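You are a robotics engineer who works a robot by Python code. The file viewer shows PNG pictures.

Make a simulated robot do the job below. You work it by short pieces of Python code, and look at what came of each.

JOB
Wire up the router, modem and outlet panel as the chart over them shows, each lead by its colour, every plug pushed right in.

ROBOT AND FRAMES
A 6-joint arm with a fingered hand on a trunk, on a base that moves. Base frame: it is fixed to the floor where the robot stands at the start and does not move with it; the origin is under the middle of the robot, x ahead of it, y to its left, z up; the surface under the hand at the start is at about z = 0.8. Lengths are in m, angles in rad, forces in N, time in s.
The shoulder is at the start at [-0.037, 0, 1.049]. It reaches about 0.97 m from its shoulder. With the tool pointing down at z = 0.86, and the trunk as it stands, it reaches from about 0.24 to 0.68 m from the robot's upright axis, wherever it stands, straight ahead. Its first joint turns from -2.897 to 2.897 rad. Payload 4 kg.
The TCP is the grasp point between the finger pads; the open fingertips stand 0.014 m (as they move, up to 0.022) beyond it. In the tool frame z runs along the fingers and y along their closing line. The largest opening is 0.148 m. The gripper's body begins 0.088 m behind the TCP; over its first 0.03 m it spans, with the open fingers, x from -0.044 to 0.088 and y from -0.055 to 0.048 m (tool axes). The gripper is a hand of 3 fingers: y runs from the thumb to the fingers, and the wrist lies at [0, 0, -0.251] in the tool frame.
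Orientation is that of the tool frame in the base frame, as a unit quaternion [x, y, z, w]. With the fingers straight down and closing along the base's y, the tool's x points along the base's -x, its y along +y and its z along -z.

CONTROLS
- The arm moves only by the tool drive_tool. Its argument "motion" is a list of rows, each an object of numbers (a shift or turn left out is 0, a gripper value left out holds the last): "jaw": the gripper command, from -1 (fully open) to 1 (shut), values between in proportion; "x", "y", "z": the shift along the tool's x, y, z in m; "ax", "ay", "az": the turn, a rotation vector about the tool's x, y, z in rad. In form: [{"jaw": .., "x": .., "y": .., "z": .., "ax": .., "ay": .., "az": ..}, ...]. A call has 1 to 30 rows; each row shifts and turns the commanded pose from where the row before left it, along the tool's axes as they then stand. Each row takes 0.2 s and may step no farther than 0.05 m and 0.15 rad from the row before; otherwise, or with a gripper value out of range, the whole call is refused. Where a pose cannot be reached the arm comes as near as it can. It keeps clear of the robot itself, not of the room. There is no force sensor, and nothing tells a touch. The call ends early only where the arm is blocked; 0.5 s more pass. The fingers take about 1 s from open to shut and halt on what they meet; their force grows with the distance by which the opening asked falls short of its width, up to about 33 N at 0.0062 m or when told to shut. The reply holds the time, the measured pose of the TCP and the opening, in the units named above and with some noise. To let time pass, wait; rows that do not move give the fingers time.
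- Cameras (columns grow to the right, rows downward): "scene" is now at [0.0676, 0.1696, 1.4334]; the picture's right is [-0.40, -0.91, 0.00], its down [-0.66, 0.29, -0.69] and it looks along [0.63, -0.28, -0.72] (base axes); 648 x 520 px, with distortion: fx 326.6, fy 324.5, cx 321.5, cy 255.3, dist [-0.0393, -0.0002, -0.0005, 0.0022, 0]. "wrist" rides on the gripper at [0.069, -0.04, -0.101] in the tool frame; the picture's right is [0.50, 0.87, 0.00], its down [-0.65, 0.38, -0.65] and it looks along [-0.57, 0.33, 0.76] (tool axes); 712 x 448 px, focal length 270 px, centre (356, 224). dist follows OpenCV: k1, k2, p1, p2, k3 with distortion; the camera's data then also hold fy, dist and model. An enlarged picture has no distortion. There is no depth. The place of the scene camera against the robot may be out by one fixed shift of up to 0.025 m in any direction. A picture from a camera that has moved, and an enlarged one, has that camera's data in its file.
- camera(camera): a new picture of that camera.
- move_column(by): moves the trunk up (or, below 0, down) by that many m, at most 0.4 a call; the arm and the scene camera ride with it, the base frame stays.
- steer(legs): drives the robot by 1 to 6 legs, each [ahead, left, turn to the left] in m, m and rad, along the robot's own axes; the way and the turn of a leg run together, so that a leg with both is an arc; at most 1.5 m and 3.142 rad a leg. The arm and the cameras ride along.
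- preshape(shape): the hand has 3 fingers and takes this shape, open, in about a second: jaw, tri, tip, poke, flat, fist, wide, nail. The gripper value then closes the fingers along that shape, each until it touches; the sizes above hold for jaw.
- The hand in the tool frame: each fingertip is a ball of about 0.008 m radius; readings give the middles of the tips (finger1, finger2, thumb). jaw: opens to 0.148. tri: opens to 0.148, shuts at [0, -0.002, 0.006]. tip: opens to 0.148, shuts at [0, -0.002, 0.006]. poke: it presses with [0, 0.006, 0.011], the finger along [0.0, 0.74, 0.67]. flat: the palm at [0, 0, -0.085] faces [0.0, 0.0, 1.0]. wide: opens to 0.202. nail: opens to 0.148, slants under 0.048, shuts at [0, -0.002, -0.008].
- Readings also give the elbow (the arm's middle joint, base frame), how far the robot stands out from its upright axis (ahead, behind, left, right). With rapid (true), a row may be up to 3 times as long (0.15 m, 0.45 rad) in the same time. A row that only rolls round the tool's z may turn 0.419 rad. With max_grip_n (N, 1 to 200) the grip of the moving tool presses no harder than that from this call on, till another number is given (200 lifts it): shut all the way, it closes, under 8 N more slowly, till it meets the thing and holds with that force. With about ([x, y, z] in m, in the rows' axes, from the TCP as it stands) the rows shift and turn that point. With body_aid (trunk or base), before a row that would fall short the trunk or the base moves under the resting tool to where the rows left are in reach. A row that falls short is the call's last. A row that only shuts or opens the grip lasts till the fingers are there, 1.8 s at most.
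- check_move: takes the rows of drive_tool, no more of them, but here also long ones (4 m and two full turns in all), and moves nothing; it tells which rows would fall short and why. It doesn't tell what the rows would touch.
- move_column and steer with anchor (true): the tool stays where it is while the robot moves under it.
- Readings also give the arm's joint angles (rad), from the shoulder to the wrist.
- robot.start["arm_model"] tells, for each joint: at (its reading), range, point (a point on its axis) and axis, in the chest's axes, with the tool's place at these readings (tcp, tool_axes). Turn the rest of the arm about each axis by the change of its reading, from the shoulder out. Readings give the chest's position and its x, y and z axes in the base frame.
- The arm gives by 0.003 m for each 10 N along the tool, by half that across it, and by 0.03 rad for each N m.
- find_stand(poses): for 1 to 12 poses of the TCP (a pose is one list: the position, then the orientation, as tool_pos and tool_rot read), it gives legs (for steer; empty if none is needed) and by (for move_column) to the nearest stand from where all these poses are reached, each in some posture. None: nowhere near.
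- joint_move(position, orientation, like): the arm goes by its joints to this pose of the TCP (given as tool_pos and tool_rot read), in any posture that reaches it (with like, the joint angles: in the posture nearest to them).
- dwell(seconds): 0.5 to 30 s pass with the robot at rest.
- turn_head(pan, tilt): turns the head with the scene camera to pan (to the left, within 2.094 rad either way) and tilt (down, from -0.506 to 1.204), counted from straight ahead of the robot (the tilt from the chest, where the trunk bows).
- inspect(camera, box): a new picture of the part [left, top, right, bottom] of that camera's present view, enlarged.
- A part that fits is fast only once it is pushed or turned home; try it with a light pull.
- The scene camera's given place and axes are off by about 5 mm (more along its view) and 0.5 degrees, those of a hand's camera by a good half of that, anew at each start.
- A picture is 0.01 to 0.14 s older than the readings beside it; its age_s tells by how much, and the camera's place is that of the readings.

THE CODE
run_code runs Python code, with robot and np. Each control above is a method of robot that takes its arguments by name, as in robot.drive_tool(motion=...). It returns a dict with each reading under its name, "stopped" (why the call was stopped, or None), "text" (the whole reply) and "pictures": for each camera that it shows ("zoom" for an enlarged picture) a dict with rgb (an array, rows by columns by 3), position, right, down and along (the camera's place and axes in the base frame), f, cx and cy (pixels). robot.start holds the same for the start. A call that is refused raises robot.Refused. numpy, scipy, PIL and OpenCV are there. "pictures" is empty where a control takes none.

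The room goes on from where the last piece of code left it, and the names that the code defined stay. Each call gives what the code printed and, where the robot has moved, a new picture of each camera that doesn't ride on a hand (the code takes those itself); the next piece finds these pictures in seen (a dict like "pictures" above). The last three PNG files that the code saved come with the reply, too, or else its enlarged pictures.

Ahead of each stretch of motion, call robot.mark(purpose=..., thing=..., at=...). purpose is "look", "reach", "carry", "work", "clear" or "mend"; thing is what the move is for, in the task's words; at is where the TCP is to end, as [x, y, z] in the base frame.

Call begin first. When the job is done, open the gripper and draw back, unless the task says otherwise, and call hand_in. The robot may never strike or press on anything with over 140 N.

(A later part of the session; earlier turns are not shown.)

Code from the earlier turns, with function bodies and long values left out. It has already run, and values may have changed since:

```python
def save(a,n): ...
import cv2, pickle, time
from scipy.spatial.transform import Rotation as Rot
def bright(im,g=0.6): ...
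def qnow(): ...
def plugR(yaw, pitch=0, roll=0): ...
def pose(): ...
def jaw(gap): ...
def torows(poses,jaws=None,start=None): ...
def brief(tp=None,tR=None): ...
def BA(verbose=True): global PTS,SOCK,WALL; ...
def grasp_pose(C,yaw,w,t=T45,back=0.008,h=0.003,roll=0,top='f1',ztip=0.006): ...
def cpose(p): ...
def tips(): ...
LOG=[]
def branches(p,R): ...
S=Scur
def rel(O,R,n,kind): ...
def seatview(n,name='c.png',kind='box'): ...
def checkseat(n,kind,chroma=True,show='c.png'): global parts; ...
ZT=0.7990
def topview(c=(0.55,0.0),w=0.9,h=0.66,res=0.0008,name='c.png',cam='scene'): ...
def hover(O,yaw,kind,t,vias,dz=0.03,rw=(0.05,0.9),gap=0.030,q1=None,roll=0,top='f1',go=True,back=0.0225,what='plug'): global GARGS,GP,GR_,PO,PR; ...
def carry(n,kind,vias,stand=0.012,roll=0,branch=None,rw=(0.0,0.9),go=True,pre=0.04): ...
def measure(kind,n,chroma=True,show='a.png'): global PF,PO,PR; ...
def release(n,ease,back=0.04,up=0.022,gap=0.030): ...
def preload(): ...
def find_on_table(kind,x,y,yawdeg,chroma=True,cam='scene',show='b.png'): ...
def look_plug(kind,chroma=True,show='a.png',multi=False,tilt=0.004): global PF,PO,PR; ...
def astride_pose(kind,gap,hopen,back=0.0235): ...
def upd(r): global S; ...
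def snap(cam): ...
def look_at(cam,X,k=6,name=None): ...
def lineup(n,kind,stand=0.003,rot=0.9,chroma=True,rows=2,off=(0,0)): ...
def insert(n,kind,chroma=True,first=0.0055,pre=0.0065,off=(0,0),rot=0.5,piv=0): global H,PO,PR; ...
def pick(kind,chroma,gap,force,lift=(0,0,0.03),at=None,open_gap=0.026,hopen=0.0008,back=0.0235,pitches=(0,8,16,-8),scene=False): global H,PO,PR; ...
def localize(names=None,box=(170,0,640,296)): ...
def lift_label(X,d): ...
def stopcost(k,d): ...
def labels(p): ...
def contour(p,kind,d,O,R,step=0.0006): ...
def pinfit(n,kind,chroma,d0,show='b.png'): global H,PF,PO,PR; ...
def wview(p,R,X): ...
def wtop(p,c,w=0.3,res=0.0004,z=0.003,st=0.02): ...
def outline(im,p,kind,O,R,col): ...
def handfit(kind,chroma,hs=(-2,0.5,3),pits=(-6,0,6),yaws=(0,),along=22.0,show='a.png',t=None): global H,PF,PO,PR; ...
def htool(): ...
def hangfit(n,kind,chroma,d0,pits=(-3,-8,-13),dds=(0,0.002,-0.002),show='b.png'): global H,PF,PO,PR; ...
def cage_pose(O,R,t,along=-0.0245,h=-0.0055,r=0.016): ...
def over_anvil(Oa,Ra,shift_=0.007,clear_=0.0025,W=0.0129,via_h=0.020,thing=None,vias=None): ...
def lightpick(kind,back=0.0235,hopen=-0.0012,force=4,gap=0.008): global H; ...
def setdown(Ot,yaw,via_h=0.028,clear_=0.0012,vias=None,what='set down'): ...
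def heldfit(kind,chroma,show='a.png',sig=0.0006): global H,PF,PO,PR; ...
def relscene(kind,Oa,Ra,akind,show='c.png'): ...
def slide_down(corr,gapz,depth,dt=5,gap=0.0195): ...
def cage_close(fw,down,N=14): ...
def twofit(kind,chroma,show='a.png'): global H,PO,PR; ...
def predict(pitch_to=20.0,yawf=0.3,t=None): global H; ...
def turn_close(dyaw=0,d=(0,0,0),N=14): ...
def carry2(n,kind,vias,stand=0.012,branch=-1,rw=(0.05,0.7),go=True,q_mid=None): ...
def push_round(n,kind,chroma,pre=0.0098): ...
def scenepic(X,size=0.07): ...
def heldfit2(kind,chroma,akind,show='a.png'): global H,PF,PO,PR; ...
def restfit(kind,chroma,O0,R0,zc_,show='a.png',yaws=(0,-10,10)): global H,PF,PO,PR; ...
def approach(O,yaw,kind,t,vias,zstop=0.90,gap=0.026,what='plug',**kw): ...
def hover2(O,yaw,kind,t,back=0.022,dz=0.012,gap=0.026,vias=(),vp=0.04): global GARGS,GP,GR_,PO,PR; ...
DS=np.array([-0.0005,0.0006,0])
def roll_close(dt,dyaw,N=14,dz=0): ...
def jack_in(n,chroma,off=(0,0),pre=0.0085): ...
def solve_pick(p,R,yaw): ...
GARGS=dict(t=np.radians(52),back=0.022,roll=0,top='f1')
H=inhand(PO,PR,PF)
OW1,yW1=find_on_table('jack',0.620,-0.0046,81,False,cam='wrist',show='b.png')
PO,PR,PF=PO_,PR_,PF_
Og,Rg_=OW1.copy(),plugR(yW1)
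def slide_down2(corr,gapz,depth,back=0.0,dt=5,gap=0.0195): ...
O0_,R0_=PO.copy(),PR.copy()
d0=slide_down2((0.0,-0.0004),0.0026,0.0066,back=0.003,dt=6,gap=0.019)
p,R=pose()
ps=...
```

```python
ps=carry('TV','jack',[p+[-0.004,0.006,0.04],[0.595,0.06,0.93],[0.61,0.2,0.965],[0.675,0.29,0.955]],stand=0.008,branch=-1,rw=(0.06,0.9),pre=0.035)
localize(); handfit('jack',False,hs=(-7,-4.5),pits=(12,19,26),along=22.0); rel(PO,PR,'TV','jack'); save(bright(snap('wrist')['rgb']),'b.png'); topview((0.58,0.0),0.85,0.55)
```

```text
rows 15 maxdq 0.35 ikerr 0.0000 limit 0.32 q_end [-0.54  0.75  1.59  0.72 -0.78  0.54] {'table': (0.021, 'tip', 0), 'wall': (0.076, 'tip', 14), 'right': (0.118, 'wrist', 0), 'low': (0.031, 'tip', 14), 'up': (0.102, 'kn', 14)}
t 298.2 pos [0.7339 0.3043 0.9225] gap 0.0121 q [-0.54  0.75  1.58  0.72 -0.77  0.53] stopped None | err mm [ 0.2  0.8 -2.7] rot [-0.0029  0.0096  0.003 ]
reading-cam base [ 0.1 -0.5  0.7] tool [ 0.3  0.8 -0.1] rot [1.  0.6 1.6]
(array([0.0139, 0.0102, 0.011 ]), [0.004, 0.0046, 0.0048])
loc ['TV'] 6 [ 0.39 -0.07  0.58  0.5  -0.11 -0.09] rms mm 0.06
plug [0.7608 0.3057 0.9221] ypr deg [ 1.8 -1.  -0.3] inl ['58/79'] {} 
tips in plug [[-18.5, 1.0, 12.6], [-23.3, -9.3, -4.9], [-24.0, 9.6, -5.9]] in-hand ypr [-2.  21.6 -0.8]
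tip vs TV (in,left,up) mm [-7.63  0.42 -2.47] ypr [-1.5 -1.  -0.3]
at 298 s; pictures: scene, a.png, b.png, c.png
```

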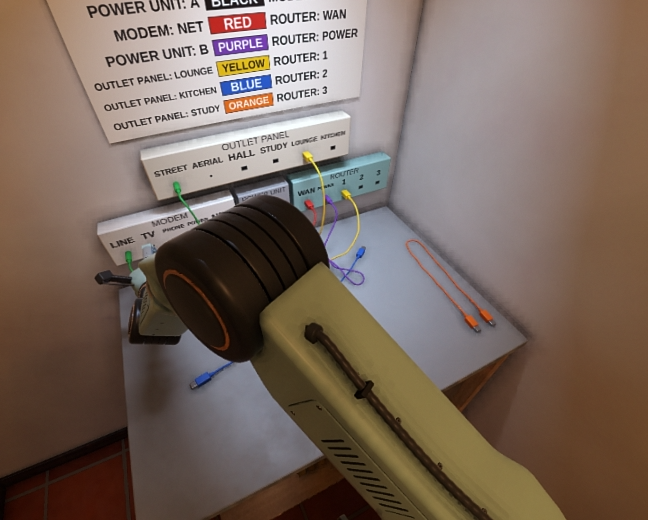

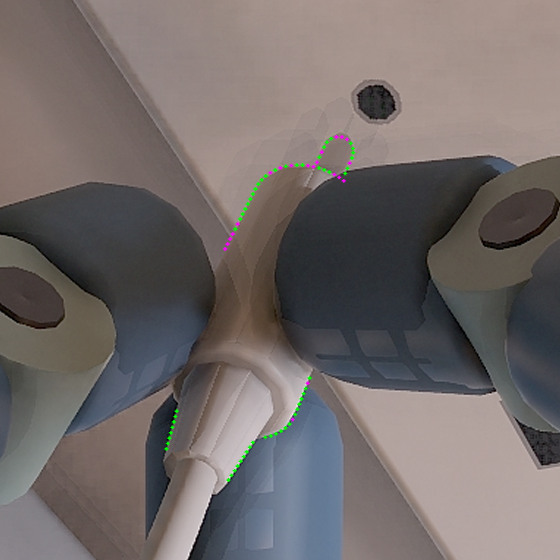

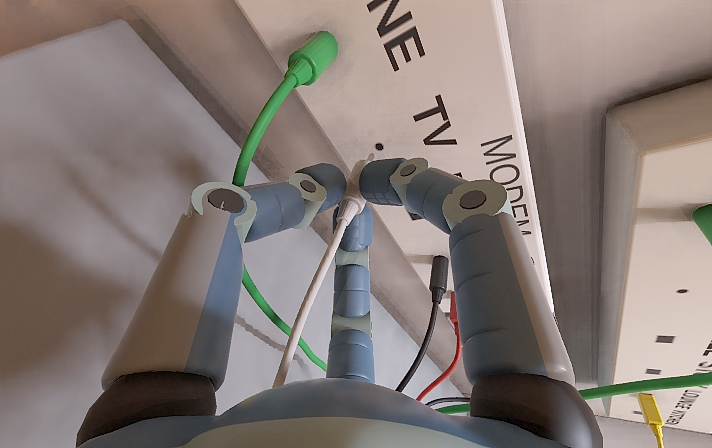

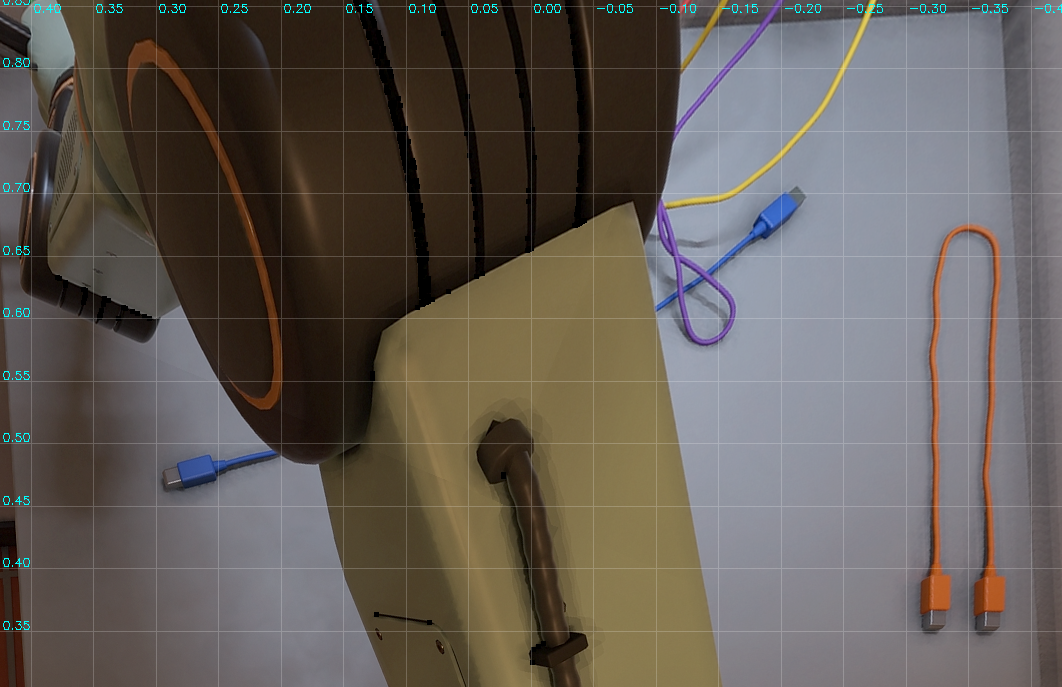

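```python
e=lineup('TV','jack',stand=0.0015,rot=1.0,chroma=False)
```

```text
t 299.1 pos [0.7417 0.3033 0.9273] gap 0.0113 q [-0.53  0.74  1.58  0.69 -0.73  0.54] stopped None | err mm [ 1.3 -0.3  1.8] rot [ 0.0049 -0.0109 -0.0003]
(array([0.0139, 0.0102, 0.011 ]), [0.004, 0.0046, 0.0048])
loc ['PHONE'] 6 [ 1.11 -1.3   0.87  0.4  -0.16 -0.16] rms mm 0.04
plug [0.7674 0.3045 0.9271] ypr deg [ 2.7 -0.5 -0. ] inl ['53/78'] {} 
tip vs TV (in,left,up) mm [-1.09 -0.98  2.38] ypr [-0.7 -0.5 -0. ]
[[-18.8, 1.1, 12.6], [-23.5, -9.3, -4.9], [-24.4, 9.6, -5.9]]
at 299 s; pictures: scene, a.png, c.png
```

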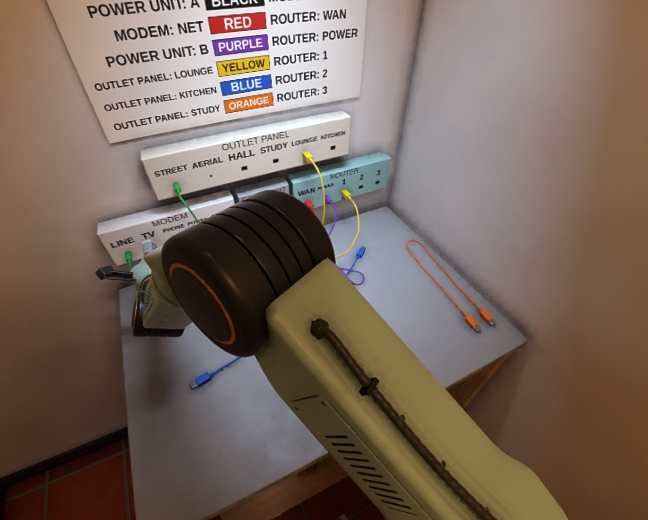

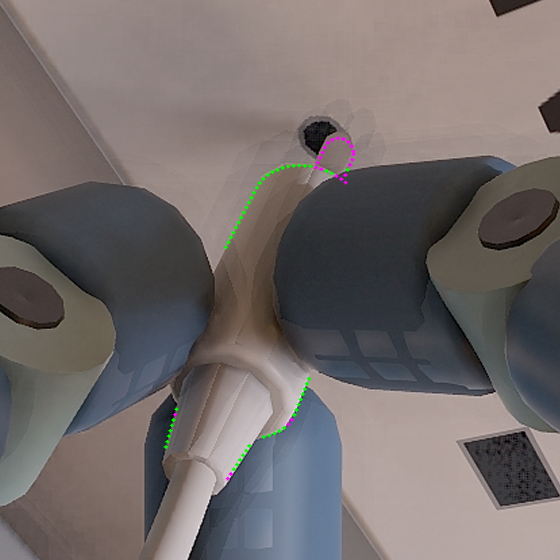

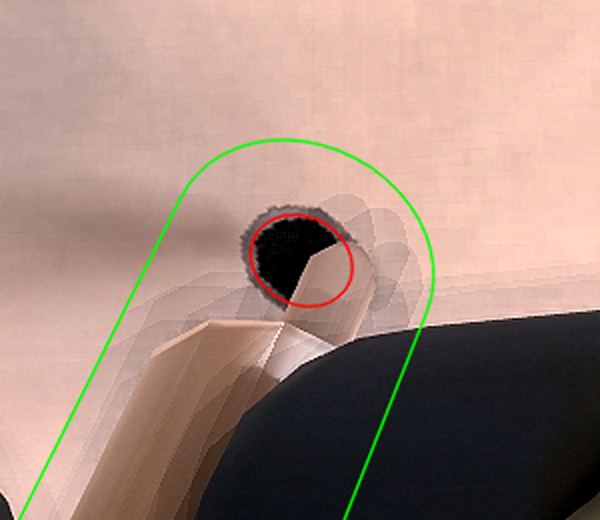

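```python
for i in range(2):
    print(preload()); e=measure('jack','TV',False)
print(robot.check_move(motion=[{'x':0}])['text'][:600])
```

```text
[-0.0017 -0.0007 -0.0013]
loc ['PHONE'] 6 [ 1.11 -1.3   0.87  0.57 -0.17 -0.22] rms mm 0.04
plug [0.7674 0.3046 0.9271] ypr deg [ 2.7 -0.4 -0. ] inl ['55/78'] {} 
tip vs TV (in,left,up) mm [-1.14 -0.92  2.37] ypr [-0.6 -0.4 -0. ]
[-0.0017 -0.0007 -0.0013]
loc ['PHONE'] 6 [ 1.11 -1.3   0.87  0.58 -0.17 -0.22] rms mm 0.04
plug [0.7674 0.3046 0.9272] ypr deg [ 2.6 -0.6 -0. ] inl ['45/78'] {} 
tip vs TV (in,left,up) mm [-1.09 -0.96  2.47] ypr [-0.7 -0.6 -0. ]
every row is in reach
fingertips at the last pose, as now bent (base frame): [[0.748, 0.304, 0.938], [0.744, 0.293, 0.92], [0.742, 0.313, 0.92]]
at 299 s; pictures: scene, a.png
```

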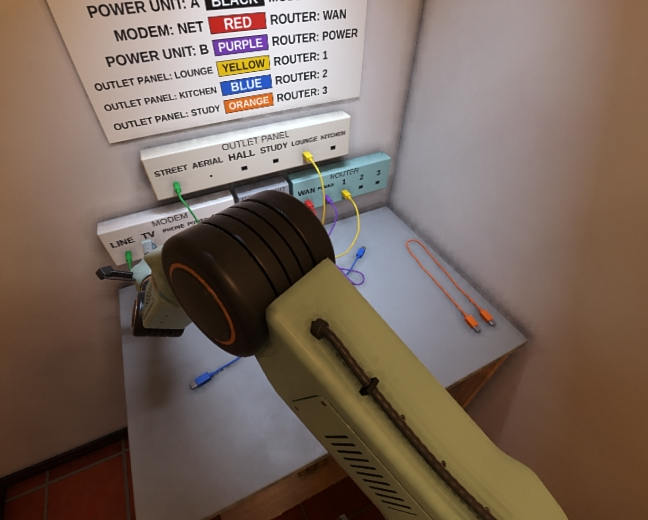

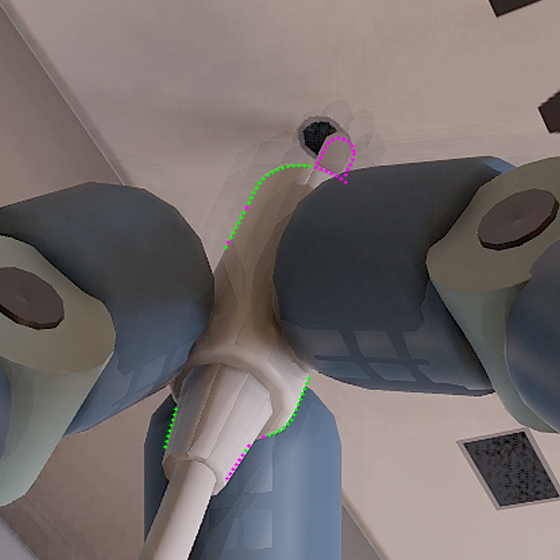

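```python
e=lineup('TV','jack',stand=0.0015,rot=0.0,chroma=False,rows=1); print(preload())
```

```text
t 299.8 pos [0.7404 0.3036 0.9241] gap 0.0113 q [-0.53  0.75  1.57  0.69 -0.73  0.55] stopped None | err mm [ 0.3 -0.4 -1. ] rot [0.0002 0.0014 0.004 ]
(array([0.0139, 0.0102, 0.011 ]), [0.004, 0.0046, 0.0048])
loc [] 6 [ 0.11 -1.9   0.73  0.18 -0.12 -0.26] rms mm 0.04
plug [0.7677 0.3054 0.9239] ypr deg [ 3.  -0.6  0. ] inl ['57/78'] {} 
tip vs TV (in,left,up) mm [-0.79 -0.03 -0.83] ypr [-0.4 -0.6  0. ]
[[-18.7, 1.1, 12.6], [-23.5, -9.2, -4.9], [-24.3, 9.6, -5.9]]
[-0.0007 -0.0001 -0.0007]
at 300 s; pictures: scene, a.png, c.png
```

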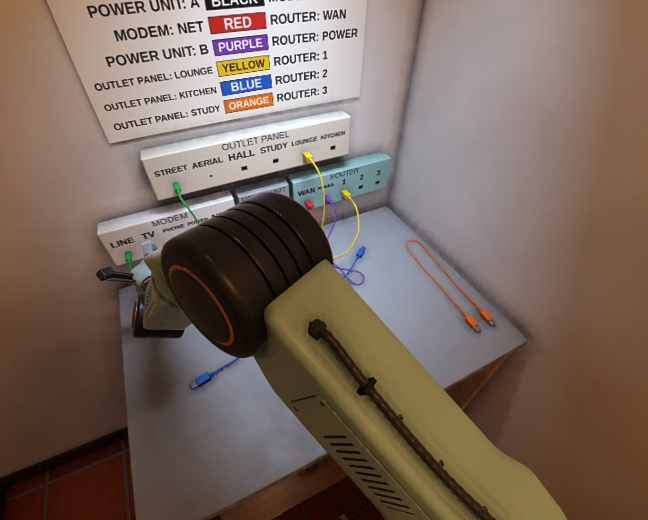

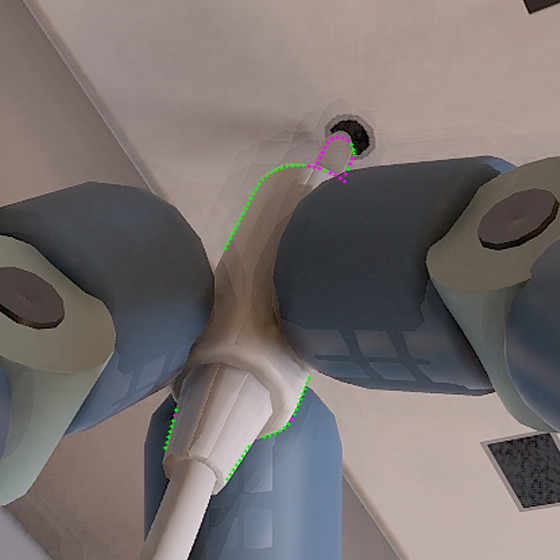

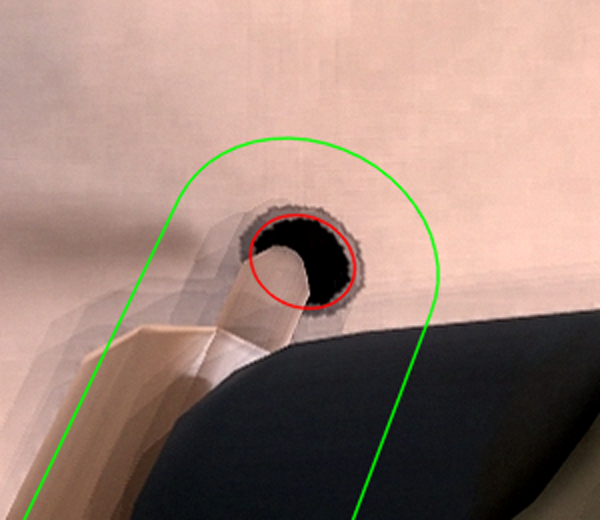

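```python
jack_in('TV',False)
```

```text
t 300.9 pos [0.7451 0.3025 0.9242] gap 0.0113 q [-0.52  0.76  1.55  0.7  -0.71  0.52] stopped None | err mm [-1.1 -1.6 -1. ] rot [-0.0043  0.0029 -0.0035]
loc ['PHONE'] 4 [ 0.07 -1.49  0.33  0.3  -0.01 -0.34] rms mm 0.05
plug [0.7717 0.3054 0.9245] ypr deg [ 2.6  0.1 -0.2] inl ['43/65'] {} 
tip vs TV (in,left,up) mm [ 3.25 -0.34 -0.41] ypr [-0.8  0.1 -0.2]
[0.     0.0016 0.0002]
(array([0.0124, 0.0114, 0.011 ]), [0.0044, 0.0053, 0.0048]) [ 0.0059 -0.0005 -0.0004]
loc ['PHONE'] 5 [ 0.75 -0.27  0.62  1.3   0.03 -0.4 ] rms mm 0.06
plug [0.7836 0.3062 0.9249] ypr deg [ 2.6 -0.3  0. ] inl ['38/41'] {} 
face mm [ 1.16 -0.07  0.07]
[[-17.1, 0.7, 12.1], [-22.1, -8.9, -6.6], [-22.8, 9.8, -4.9]]
tip vs TV (in,left,up) mm [15.16 -0.24  0.14] ypr [-0.7 -0.3  0. ]
at 302 s; pictures: scene, a.png, b.png, c.png
```

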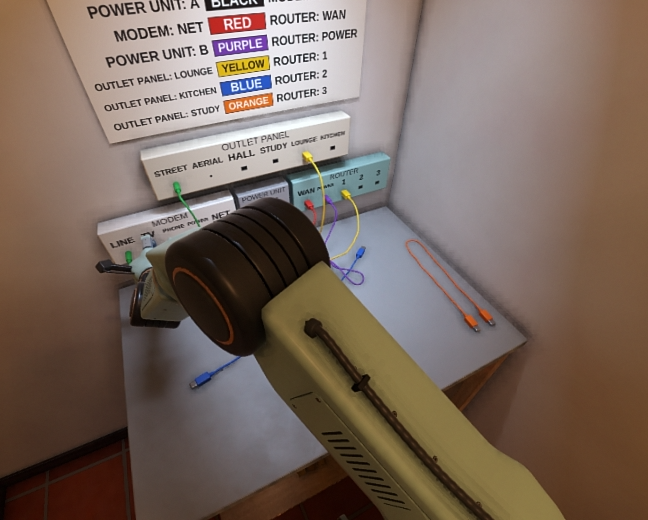

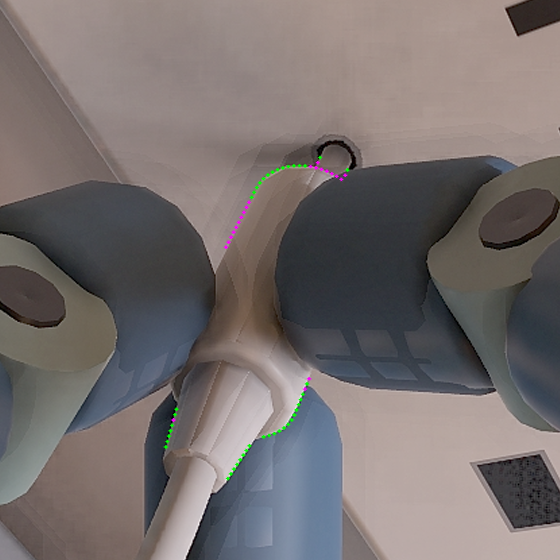

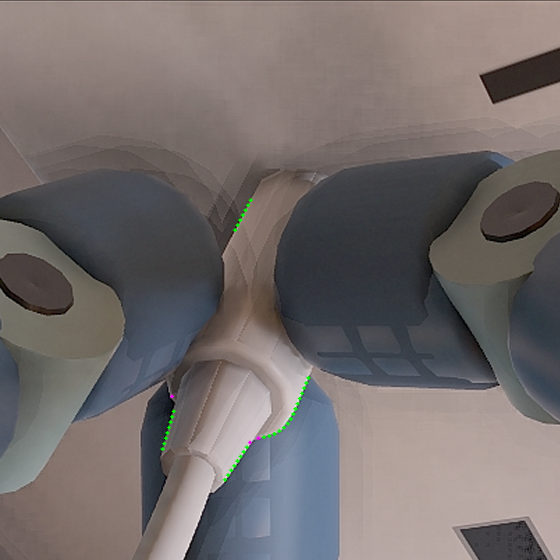

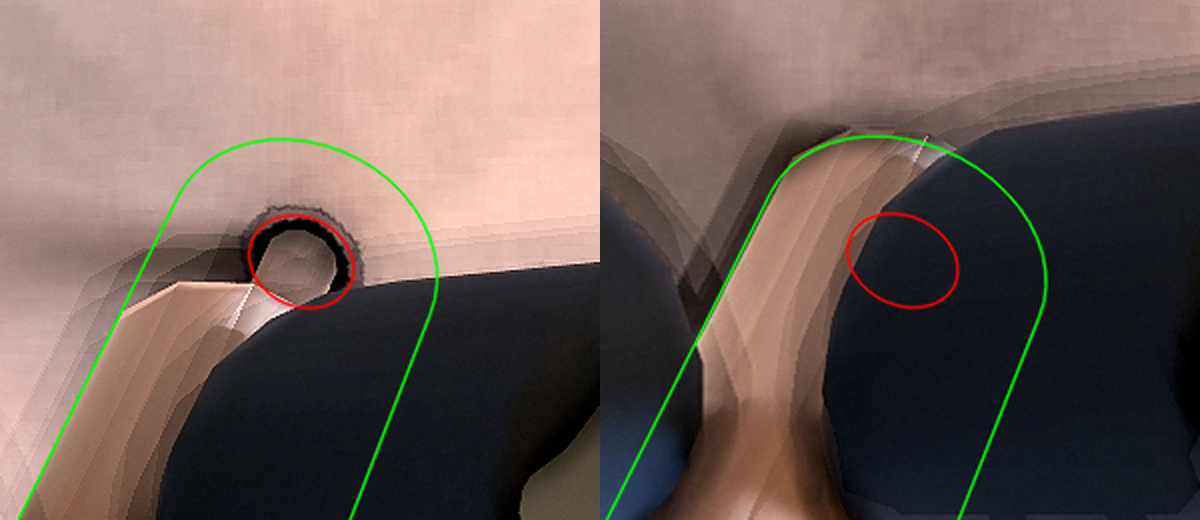

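```python
release('TV',0.0079,gap=0.026); checkseat('TV','jack',False); save(bright(snap('wrist')['rgb']),'b.png'); seatview('TV','a.png','jack')
```

```text
t 304.7 pos [0.7155 0.302  0.9471] gap 0.0275 q [-0.55  0.66  1.67  0.71 -0.75  0.53] stopped None
(array([0.0209, 0.0201, 0.0209]), [0.0058, 0.0056, 0.0056])
loc [] 10 [ 0.82 -1.5   1.06  0.21 -0.17 -0.54] rms mm 0.05
plug [0.7845 0.3062 0.9245] ypr deg [ 4.2 -0.7 -0. ] inl ['73/82'] {} 
SEAT TV front face (in,left,up) mm [ 2.04 -0.13 -0.33]
at 306 s; pictures: scene, c.png, b.png, a.png
```

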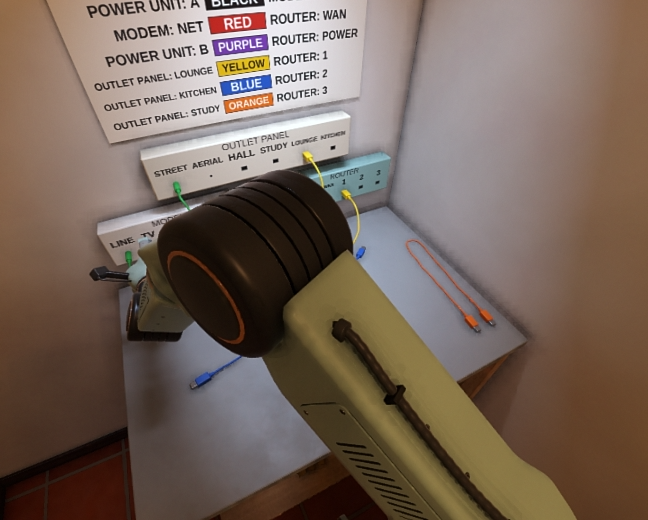

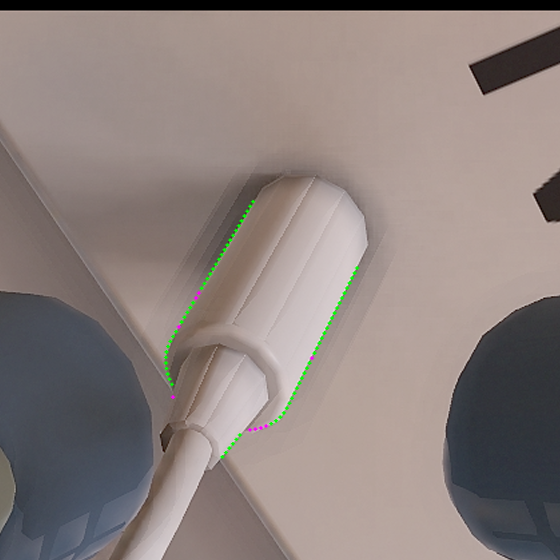

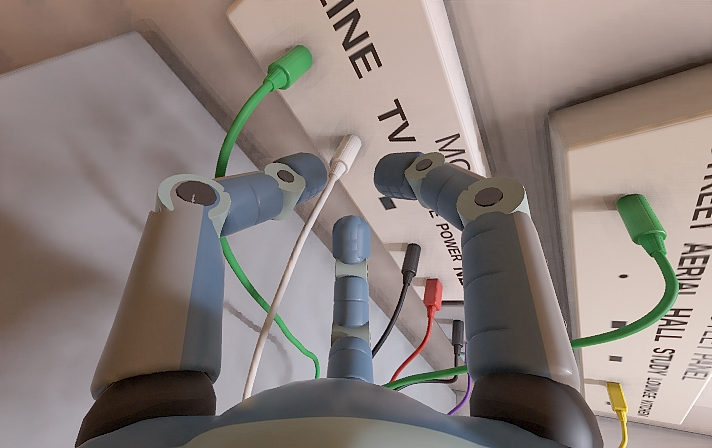

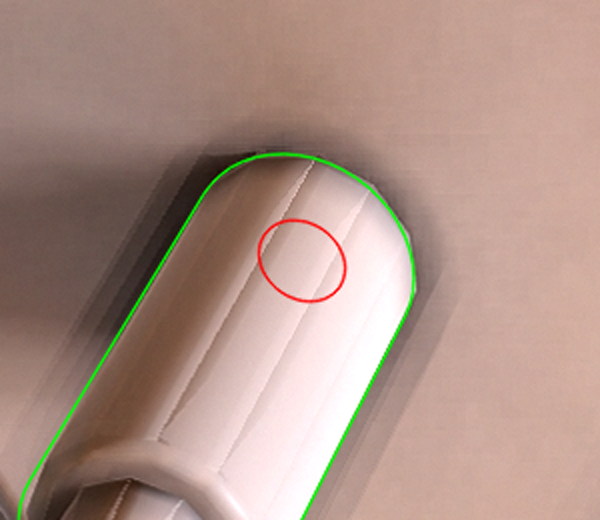

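```python
approach(OW1,yW1,'jack',50,[[0.655,0.285,0.965],[0.595,0.15,0.97],[0.60,0.02,0.93]],zstop=0.915,gap=0.026,what='second plug',back=0.022)
pw=snap('wrist'); save(bright(pw['rgb']),'b.png'); topview((0.56,0.05),0.7,0.5,0.0006)
```

```text
rows 15 maxdq 0.36 ikerr 0.0000 limit 0.29 q_end [ 0.36  0.85  1.36 -2.15 -1.23  1.84] {'table': (0.011, 'tip', 14), 'wall': (0.105, 'tip', 0), 'right': (0.125, 'wrist', 14), 'low': (0.06, 'tip', 0), 'up': (0.098, 'tip', 0)}
t 308.4 pos [0.6054 0.0072 0.9188] gap 0.0275 q [ 0.37  0.6   1.7  -1.82 -1.18  1.7 ] stopped None | err mm [ 2.7 -0.4 -1.5] rot [-0.0002  0.0031  0.0013]
reading-cam base [ 1.  -1.6  0.2] tool [-1.2  1.1 -0.9] rot [-1.4  0.7 -1.2]
at 308 s; pictures: scene, b.png, c.png
```

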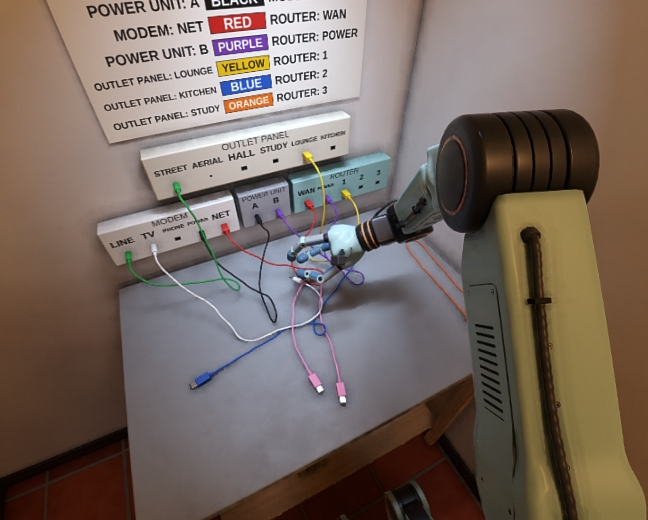

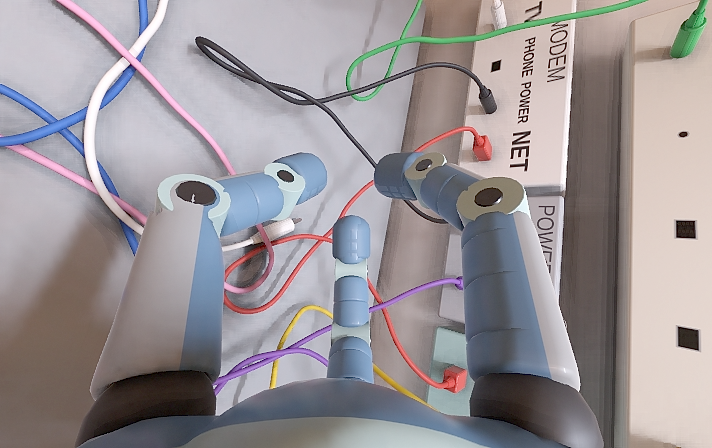

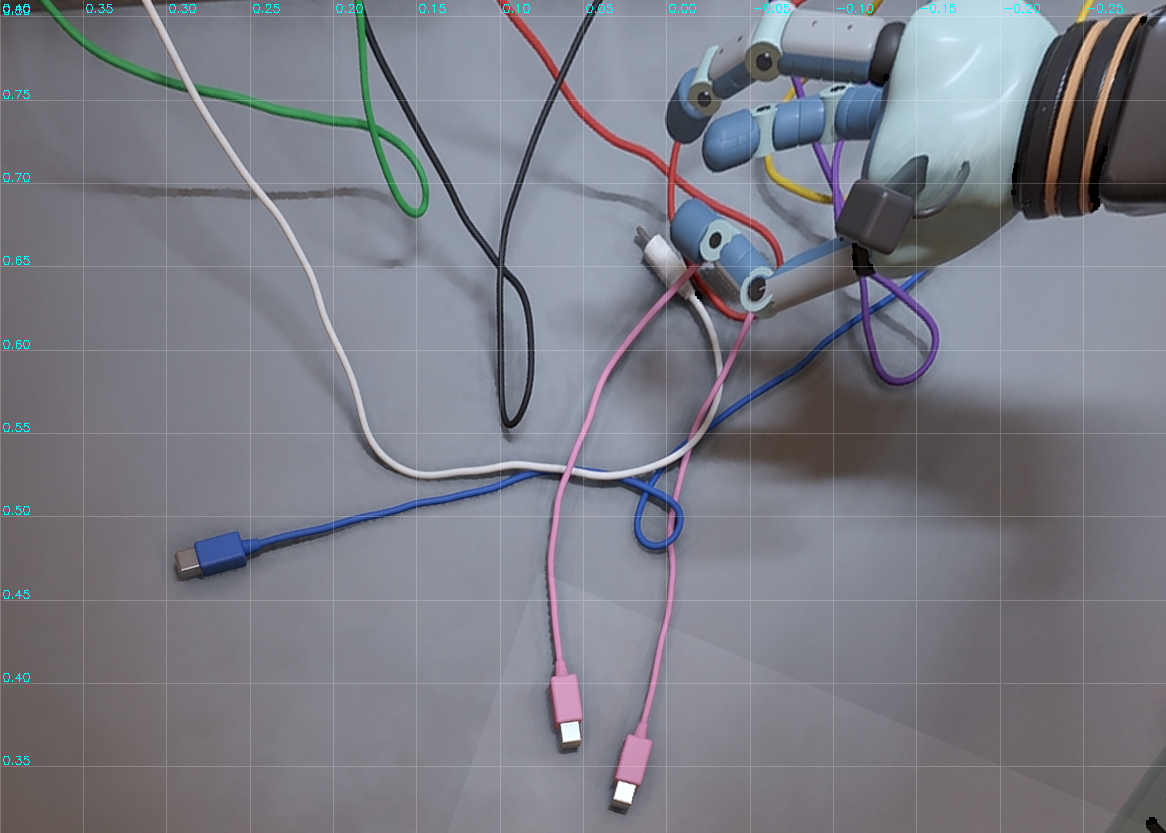

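```python
X=np.array([0.64,-0.01,ZT+0.008])
z1=look_at('wrist',X,3); z2=look_at('scene',np.array([0.59,0.0,ZT+0.005]),6)
save(cv2.resize(bright(z1['rgb'],0.8),None,fx=1.5,fy=1.5,interpolation=cv2.INTER_CUBIC),'a.png'); save(cv2.resize(bright(z2['rgb'],0.8),None,fx=1.6,fy=1.6,interpolation=cv2.INTER_CUBIC),'b.png')
z3=look_at('wrist',np.array([0.54,0.02,ZT+0.005]),2.2); save(cv2.resize(bright(z3['rgb'],0.8),None,fx=1.5,fy=1.5,interpolation=cv2.INTER_CUBIC),'c.png')
```

```text
at 308 s; pictures: a.png, b.png, c.png
```

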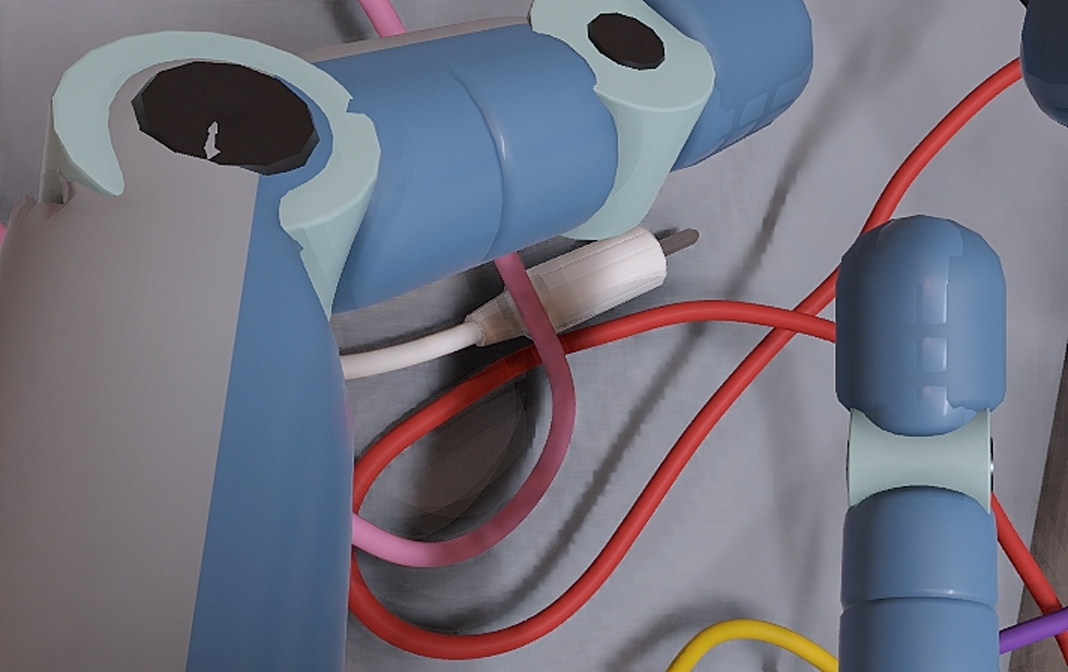

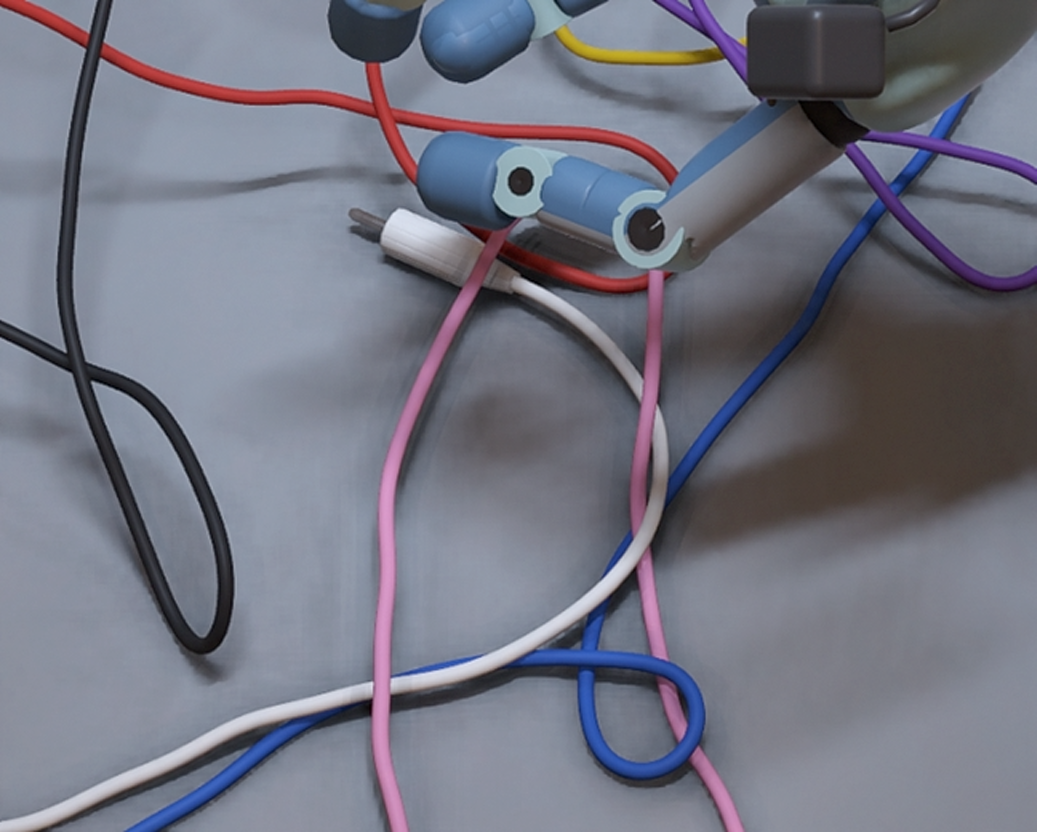

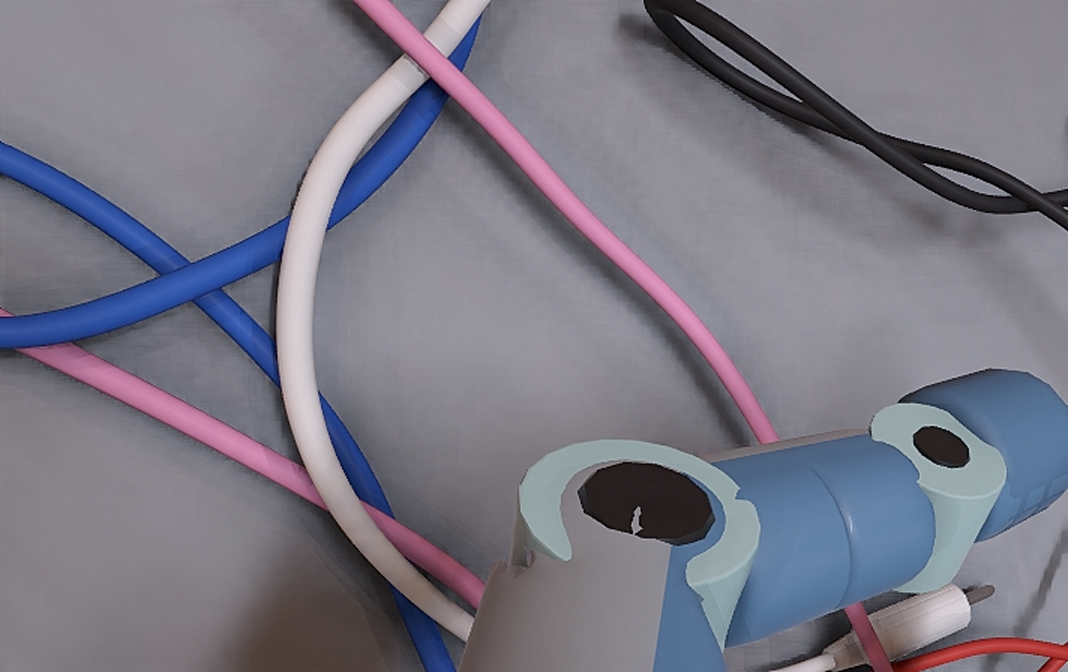

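```python
OK1,yK1=find_on_table('box',0.379,0.059,186,True,show='b.png'); OK1=OK1+DS; yK1=yK1%(2*np.pi); print(OK1,np.degrees(yK1))
OK2,yK2=find_on_table('box',0.342,0.024,167,True,show='c.png'); print(OK2,np.degrees(yK2))
p_,R_=grasp_pose(OK1,yK1,0.0156,t=np.radians(52),back=0.0235); print(np.round(branches(p_,R_),2),qnow())
ps=hover(OK1,yK1,'box',52,[[0.52,0.04,0.925],[0.43,0.06,0.895]],dz=0.012,gap=0.029,go=False,back=0.0235)
for a,b in ps: print(np.round(a,3),np.round(b[:,2],2))
```

```text
plug [0.3743 0.059  0.8053] ypr deg [-171.7    0.     0. ] inl ['109/173'] {} 
[0.3738 0.0596 0.8053] 188.2513165143665
plug [0.3381 0.0247 0.8053] ypr deg [164.6   0.   -0. ] inl ['89/181'] {} 
[0.3381 0.0247 0.8053] 164.55665880009678
[[-0.16  0.82  1.47 -0.01  1.58 -2.07]] [ 0.374  0.602  1.705 -1.819 -1.183  1.702]
rows 30 maxdq 0.22 ikerr 0.0000 limit 0.23 q_end [-0.16  0.8   1.47 -0.01  1.6  -2.07] {'table': (0.012, 'tip', 29), 'wall': (0.183, 'wrist', 29), 'right': (0.16, 'wrist', 0), 'low': (0.138, 'wrist', 29), 'up': (0.144, 'wrist', 28)}
[0.592 0.013 0.921] [ 0.36  0.79 -0.5 ]
[0.58  0.018 0.923] [ 0.41  0.75 -0.53]
[0.568 0.024 0.924] [ 0.46  0.68 -0.57]
[0.558 0.027 0.924] [ 0.51  0.61 -0.61]
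[0.549 0.031 0.925] [ 0.54  0.54 -0.65]
[0.54  0.034 0.925] [ 0.56  0.47 -0.68]
[0.532 0.036 0.925] [ 0.58  0.41 -0.71]
[0.525 0.039 0.925] [ 0.58  0.34 -0.74]
[0.517 0.041 0.925] [ 0.59  0.27 -0.76]
[0.51  0.043 0.924] [ 0.58  0.21 -0.79]
[0.503 0.045 0.923] [ 0.56  0.14 -0.81]
[0.495 0.047 0.922] [ 0.54  0.08 -0.84]
[0.488 0.049 0.92 ] [ 0.51  0.02 -0.86]
[0.48  0.05  0.917] [ 0.47 -0.04 -0.88]
[0.473 0.052 0.915] [ 0.42 -0.09 -0.9 ]
[0.465 0.054 0.912] [ 0.36 -0.15 -0.92]
[0.458 0.055 0.909] [ 0.3  -0.2  -0.93]
[0.451 0.057 0.906] [ 0.22 -0.24 -0.95]
[0.444 0.058 0.902] [ 0.13 -0.28 -0.95]
[0.438 0.059 0.899] [ 0.04 -0.31 -0.95]
[0.431 0.06  0.896] [-0.07 -0.33 -0.94]
[0.425 0.061 0.892] [-0.17 -0.33 -0.93]
[0.418 0.061 0.888] [-0.27 -0.32 -0.91]
[0.411 0.062 0.884] [-0.38 -0.31 -0.87]
[0.404 0.062 0.879] [-0.48 -0.28 -0.83]
[0.399 0.063 0.874] [-0.57 -0.24 -0.79]
[0.396 0.063 0.868] [-0.65 -0.19 -0.73]
[0.396 0.063 0.86 ] [-0.73 -0.14 -0.67]
[0.396 0.063 0.846] [-0.77 -0.11 -0.63]
[0.396 0.063 0.831] [-0.78 -0.11 -0.62]
at 308 s; pictures: b.png, c.png
```

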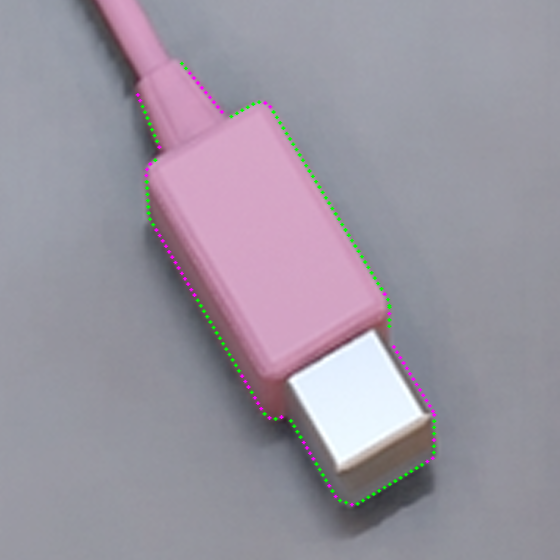

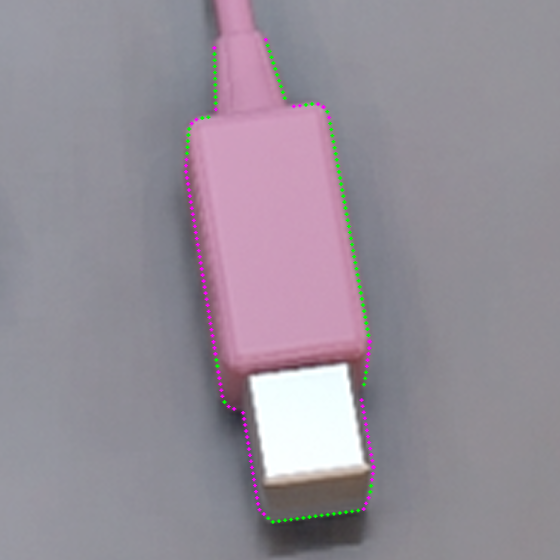

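```python
THING='pink lead'
ps=hover(OK1,yK1,'box',52,[[0.52,0.04,0.925],[0.43,0.06,0.895]],dz=0.012,gap=0.029,back=0.0235,rw=(0.0,0.92),what='plug whose strand lies on top')
look_plug('box',True,multi=True); pw=snap('wrist'); save(bright(pw['rgb']),'b.png'); print(PO,np.degrees(np.arctan2(PR[1,0],PR[0,0])))
```

```text
rows 29 maxdq 0.21 ikerr 0.0000 limit 0.24 q_end [-0.16  0.8   1.47 -0.01  1.6  -2.07] {'table': (0.012, 'tip', 28), 'wall': (0.183, 'wrist', 28), 'right': (0.164, 'wrist', 0), 'low': (0.138, 'wrist', 28), 'up': (0.144, 'wrist', 27)}
t 314.6 pos [0.3953 0.0627 0.8319] gap 0.0297 q [-0.16  0.79  1.48 -0.01  1.6  -2.06] stopped None | err mm [-0.9 -0.2  0.8] rot [-0.0036  0.0001  0.0008]
reading-cam base [-1.   1.  -0.4] tool [-0.4  1.1  0.9] rot [-0.3  0.2 -2.6]
plug [0.373  0.0586 0.8053] ypr deg [-171.9   -0.     0. ] inl ['116/172'] {} 
[[-4.8, 0.6, 40.7], [-24.8, -18.6, 14.4], [-25.1, 19.1, 14.7]]
[0.373  0.0586 0.8053] -171.9278684989126
at 315 s; pictures: scene, a.png, b.png
```

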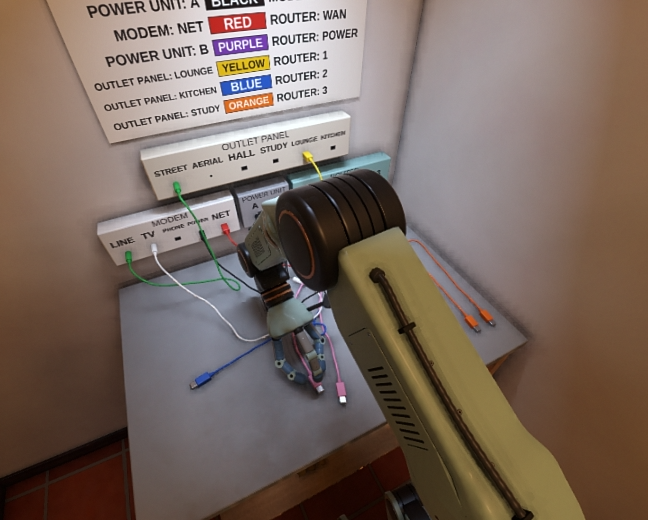

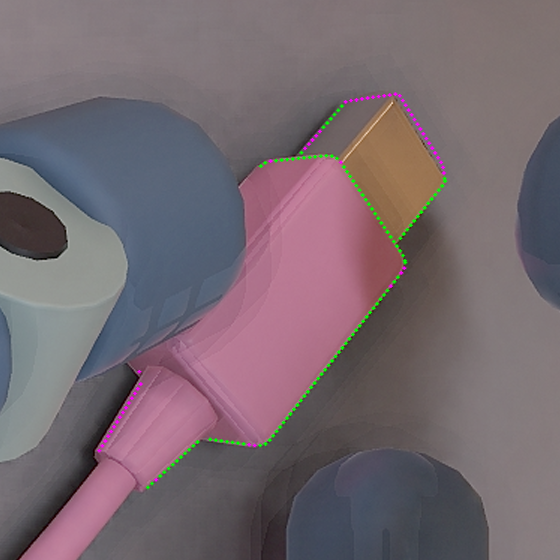

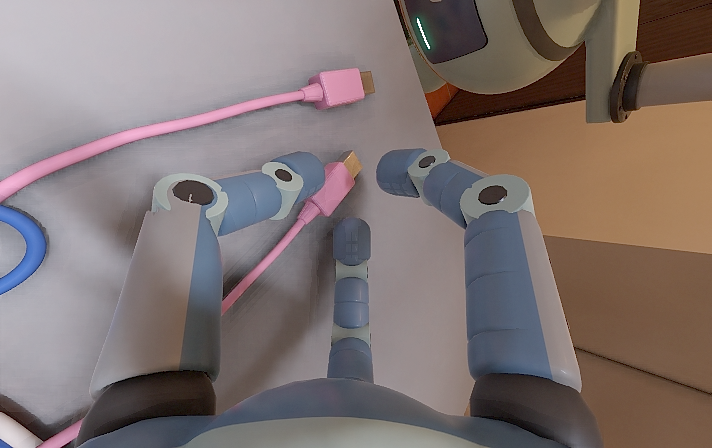

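```python
def pickbox(open_gap=0.029,hopen=0.0008,back=0.0235,gap=0.0135,force=13):
    global H
    p1,R1=astride_pose('box',open_gap,hopen,back)
    rows=torows([(p1+[0,0,0.005],R1),(p1,R1)],start=cpose(PF))+[{},{'jaw':jaw(gap)},{},{}]
    upd(robot.drive_tool(motion=rows,max_grip_n=force)); brief(p1,R1); print(tips(),preload())
    handfit('box',True,hs=(0,3,6),pits=(-6,0,7),along=22.5); print(PO,np.round(Rot.from_matrix(PR).as_euler('ZYX',degrees=True),1))
pickbox()
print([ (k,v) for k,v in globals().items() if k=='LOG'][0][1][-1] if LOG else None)
```

```text
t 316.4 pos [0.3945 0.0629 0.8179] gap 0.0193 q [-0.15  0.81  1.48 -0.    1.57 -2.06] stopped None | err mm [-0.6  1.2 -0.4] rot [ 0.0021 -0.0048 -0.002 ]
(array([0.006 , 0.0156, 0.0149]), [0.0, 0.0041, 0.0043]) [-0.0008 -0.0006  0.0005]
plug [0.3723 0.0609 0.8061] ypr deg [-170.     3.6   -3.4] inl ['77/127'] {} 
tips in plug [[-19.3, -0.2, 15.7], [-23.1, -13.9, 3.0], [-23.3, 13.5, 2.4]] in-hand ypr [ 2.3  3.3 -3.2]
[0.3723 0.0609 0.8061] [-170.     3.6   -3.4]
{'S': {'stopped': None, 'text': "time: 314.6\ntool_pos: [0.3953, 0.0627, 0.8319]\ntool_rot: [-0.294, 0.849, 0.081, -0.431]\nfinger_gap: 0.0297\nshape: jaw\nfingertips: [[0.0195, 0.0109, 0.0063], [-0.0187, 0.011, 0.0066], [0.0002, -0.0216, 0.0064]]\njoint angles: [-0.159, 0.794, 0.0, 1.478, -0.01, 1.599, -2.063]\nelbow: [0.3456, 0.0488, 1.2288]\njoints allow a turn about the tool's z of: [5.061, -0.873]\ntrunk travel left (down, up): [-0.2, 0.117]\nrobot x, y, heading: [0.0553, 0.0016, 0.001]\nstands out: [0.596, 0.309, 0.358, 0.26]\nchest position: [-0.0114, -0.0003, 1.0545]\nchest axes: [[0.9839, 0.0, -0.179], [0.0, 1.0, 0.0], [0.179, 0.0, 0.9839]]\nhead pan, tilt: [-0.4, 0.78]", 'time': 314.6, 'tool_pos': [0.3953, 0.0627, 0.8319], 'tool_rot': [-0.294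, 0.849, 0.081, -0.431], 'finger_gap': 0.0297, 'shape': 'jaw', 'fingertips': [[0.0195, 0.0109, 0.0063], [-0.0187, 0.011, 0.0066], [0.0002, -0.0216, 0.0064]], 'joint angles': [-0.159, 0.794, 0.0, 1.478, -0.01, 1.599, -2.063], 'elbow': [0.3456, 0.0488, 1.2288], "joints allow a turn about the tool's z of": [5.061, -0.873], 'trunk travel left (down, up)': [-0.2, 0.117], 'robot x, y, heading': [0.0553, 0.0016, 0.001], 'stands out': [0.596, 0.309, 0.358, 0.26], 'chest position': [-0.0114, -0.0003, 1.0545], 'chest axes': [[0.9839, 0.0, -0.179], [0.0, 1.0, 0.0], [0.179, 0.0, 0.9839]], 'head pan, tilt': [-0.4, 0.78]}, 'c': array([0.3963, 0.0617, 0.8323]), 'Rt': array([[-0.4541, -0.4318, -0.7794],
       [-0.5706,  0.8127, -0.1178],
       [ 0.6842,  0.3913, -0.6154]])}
at 316 s; pictures: scene, a.png
```

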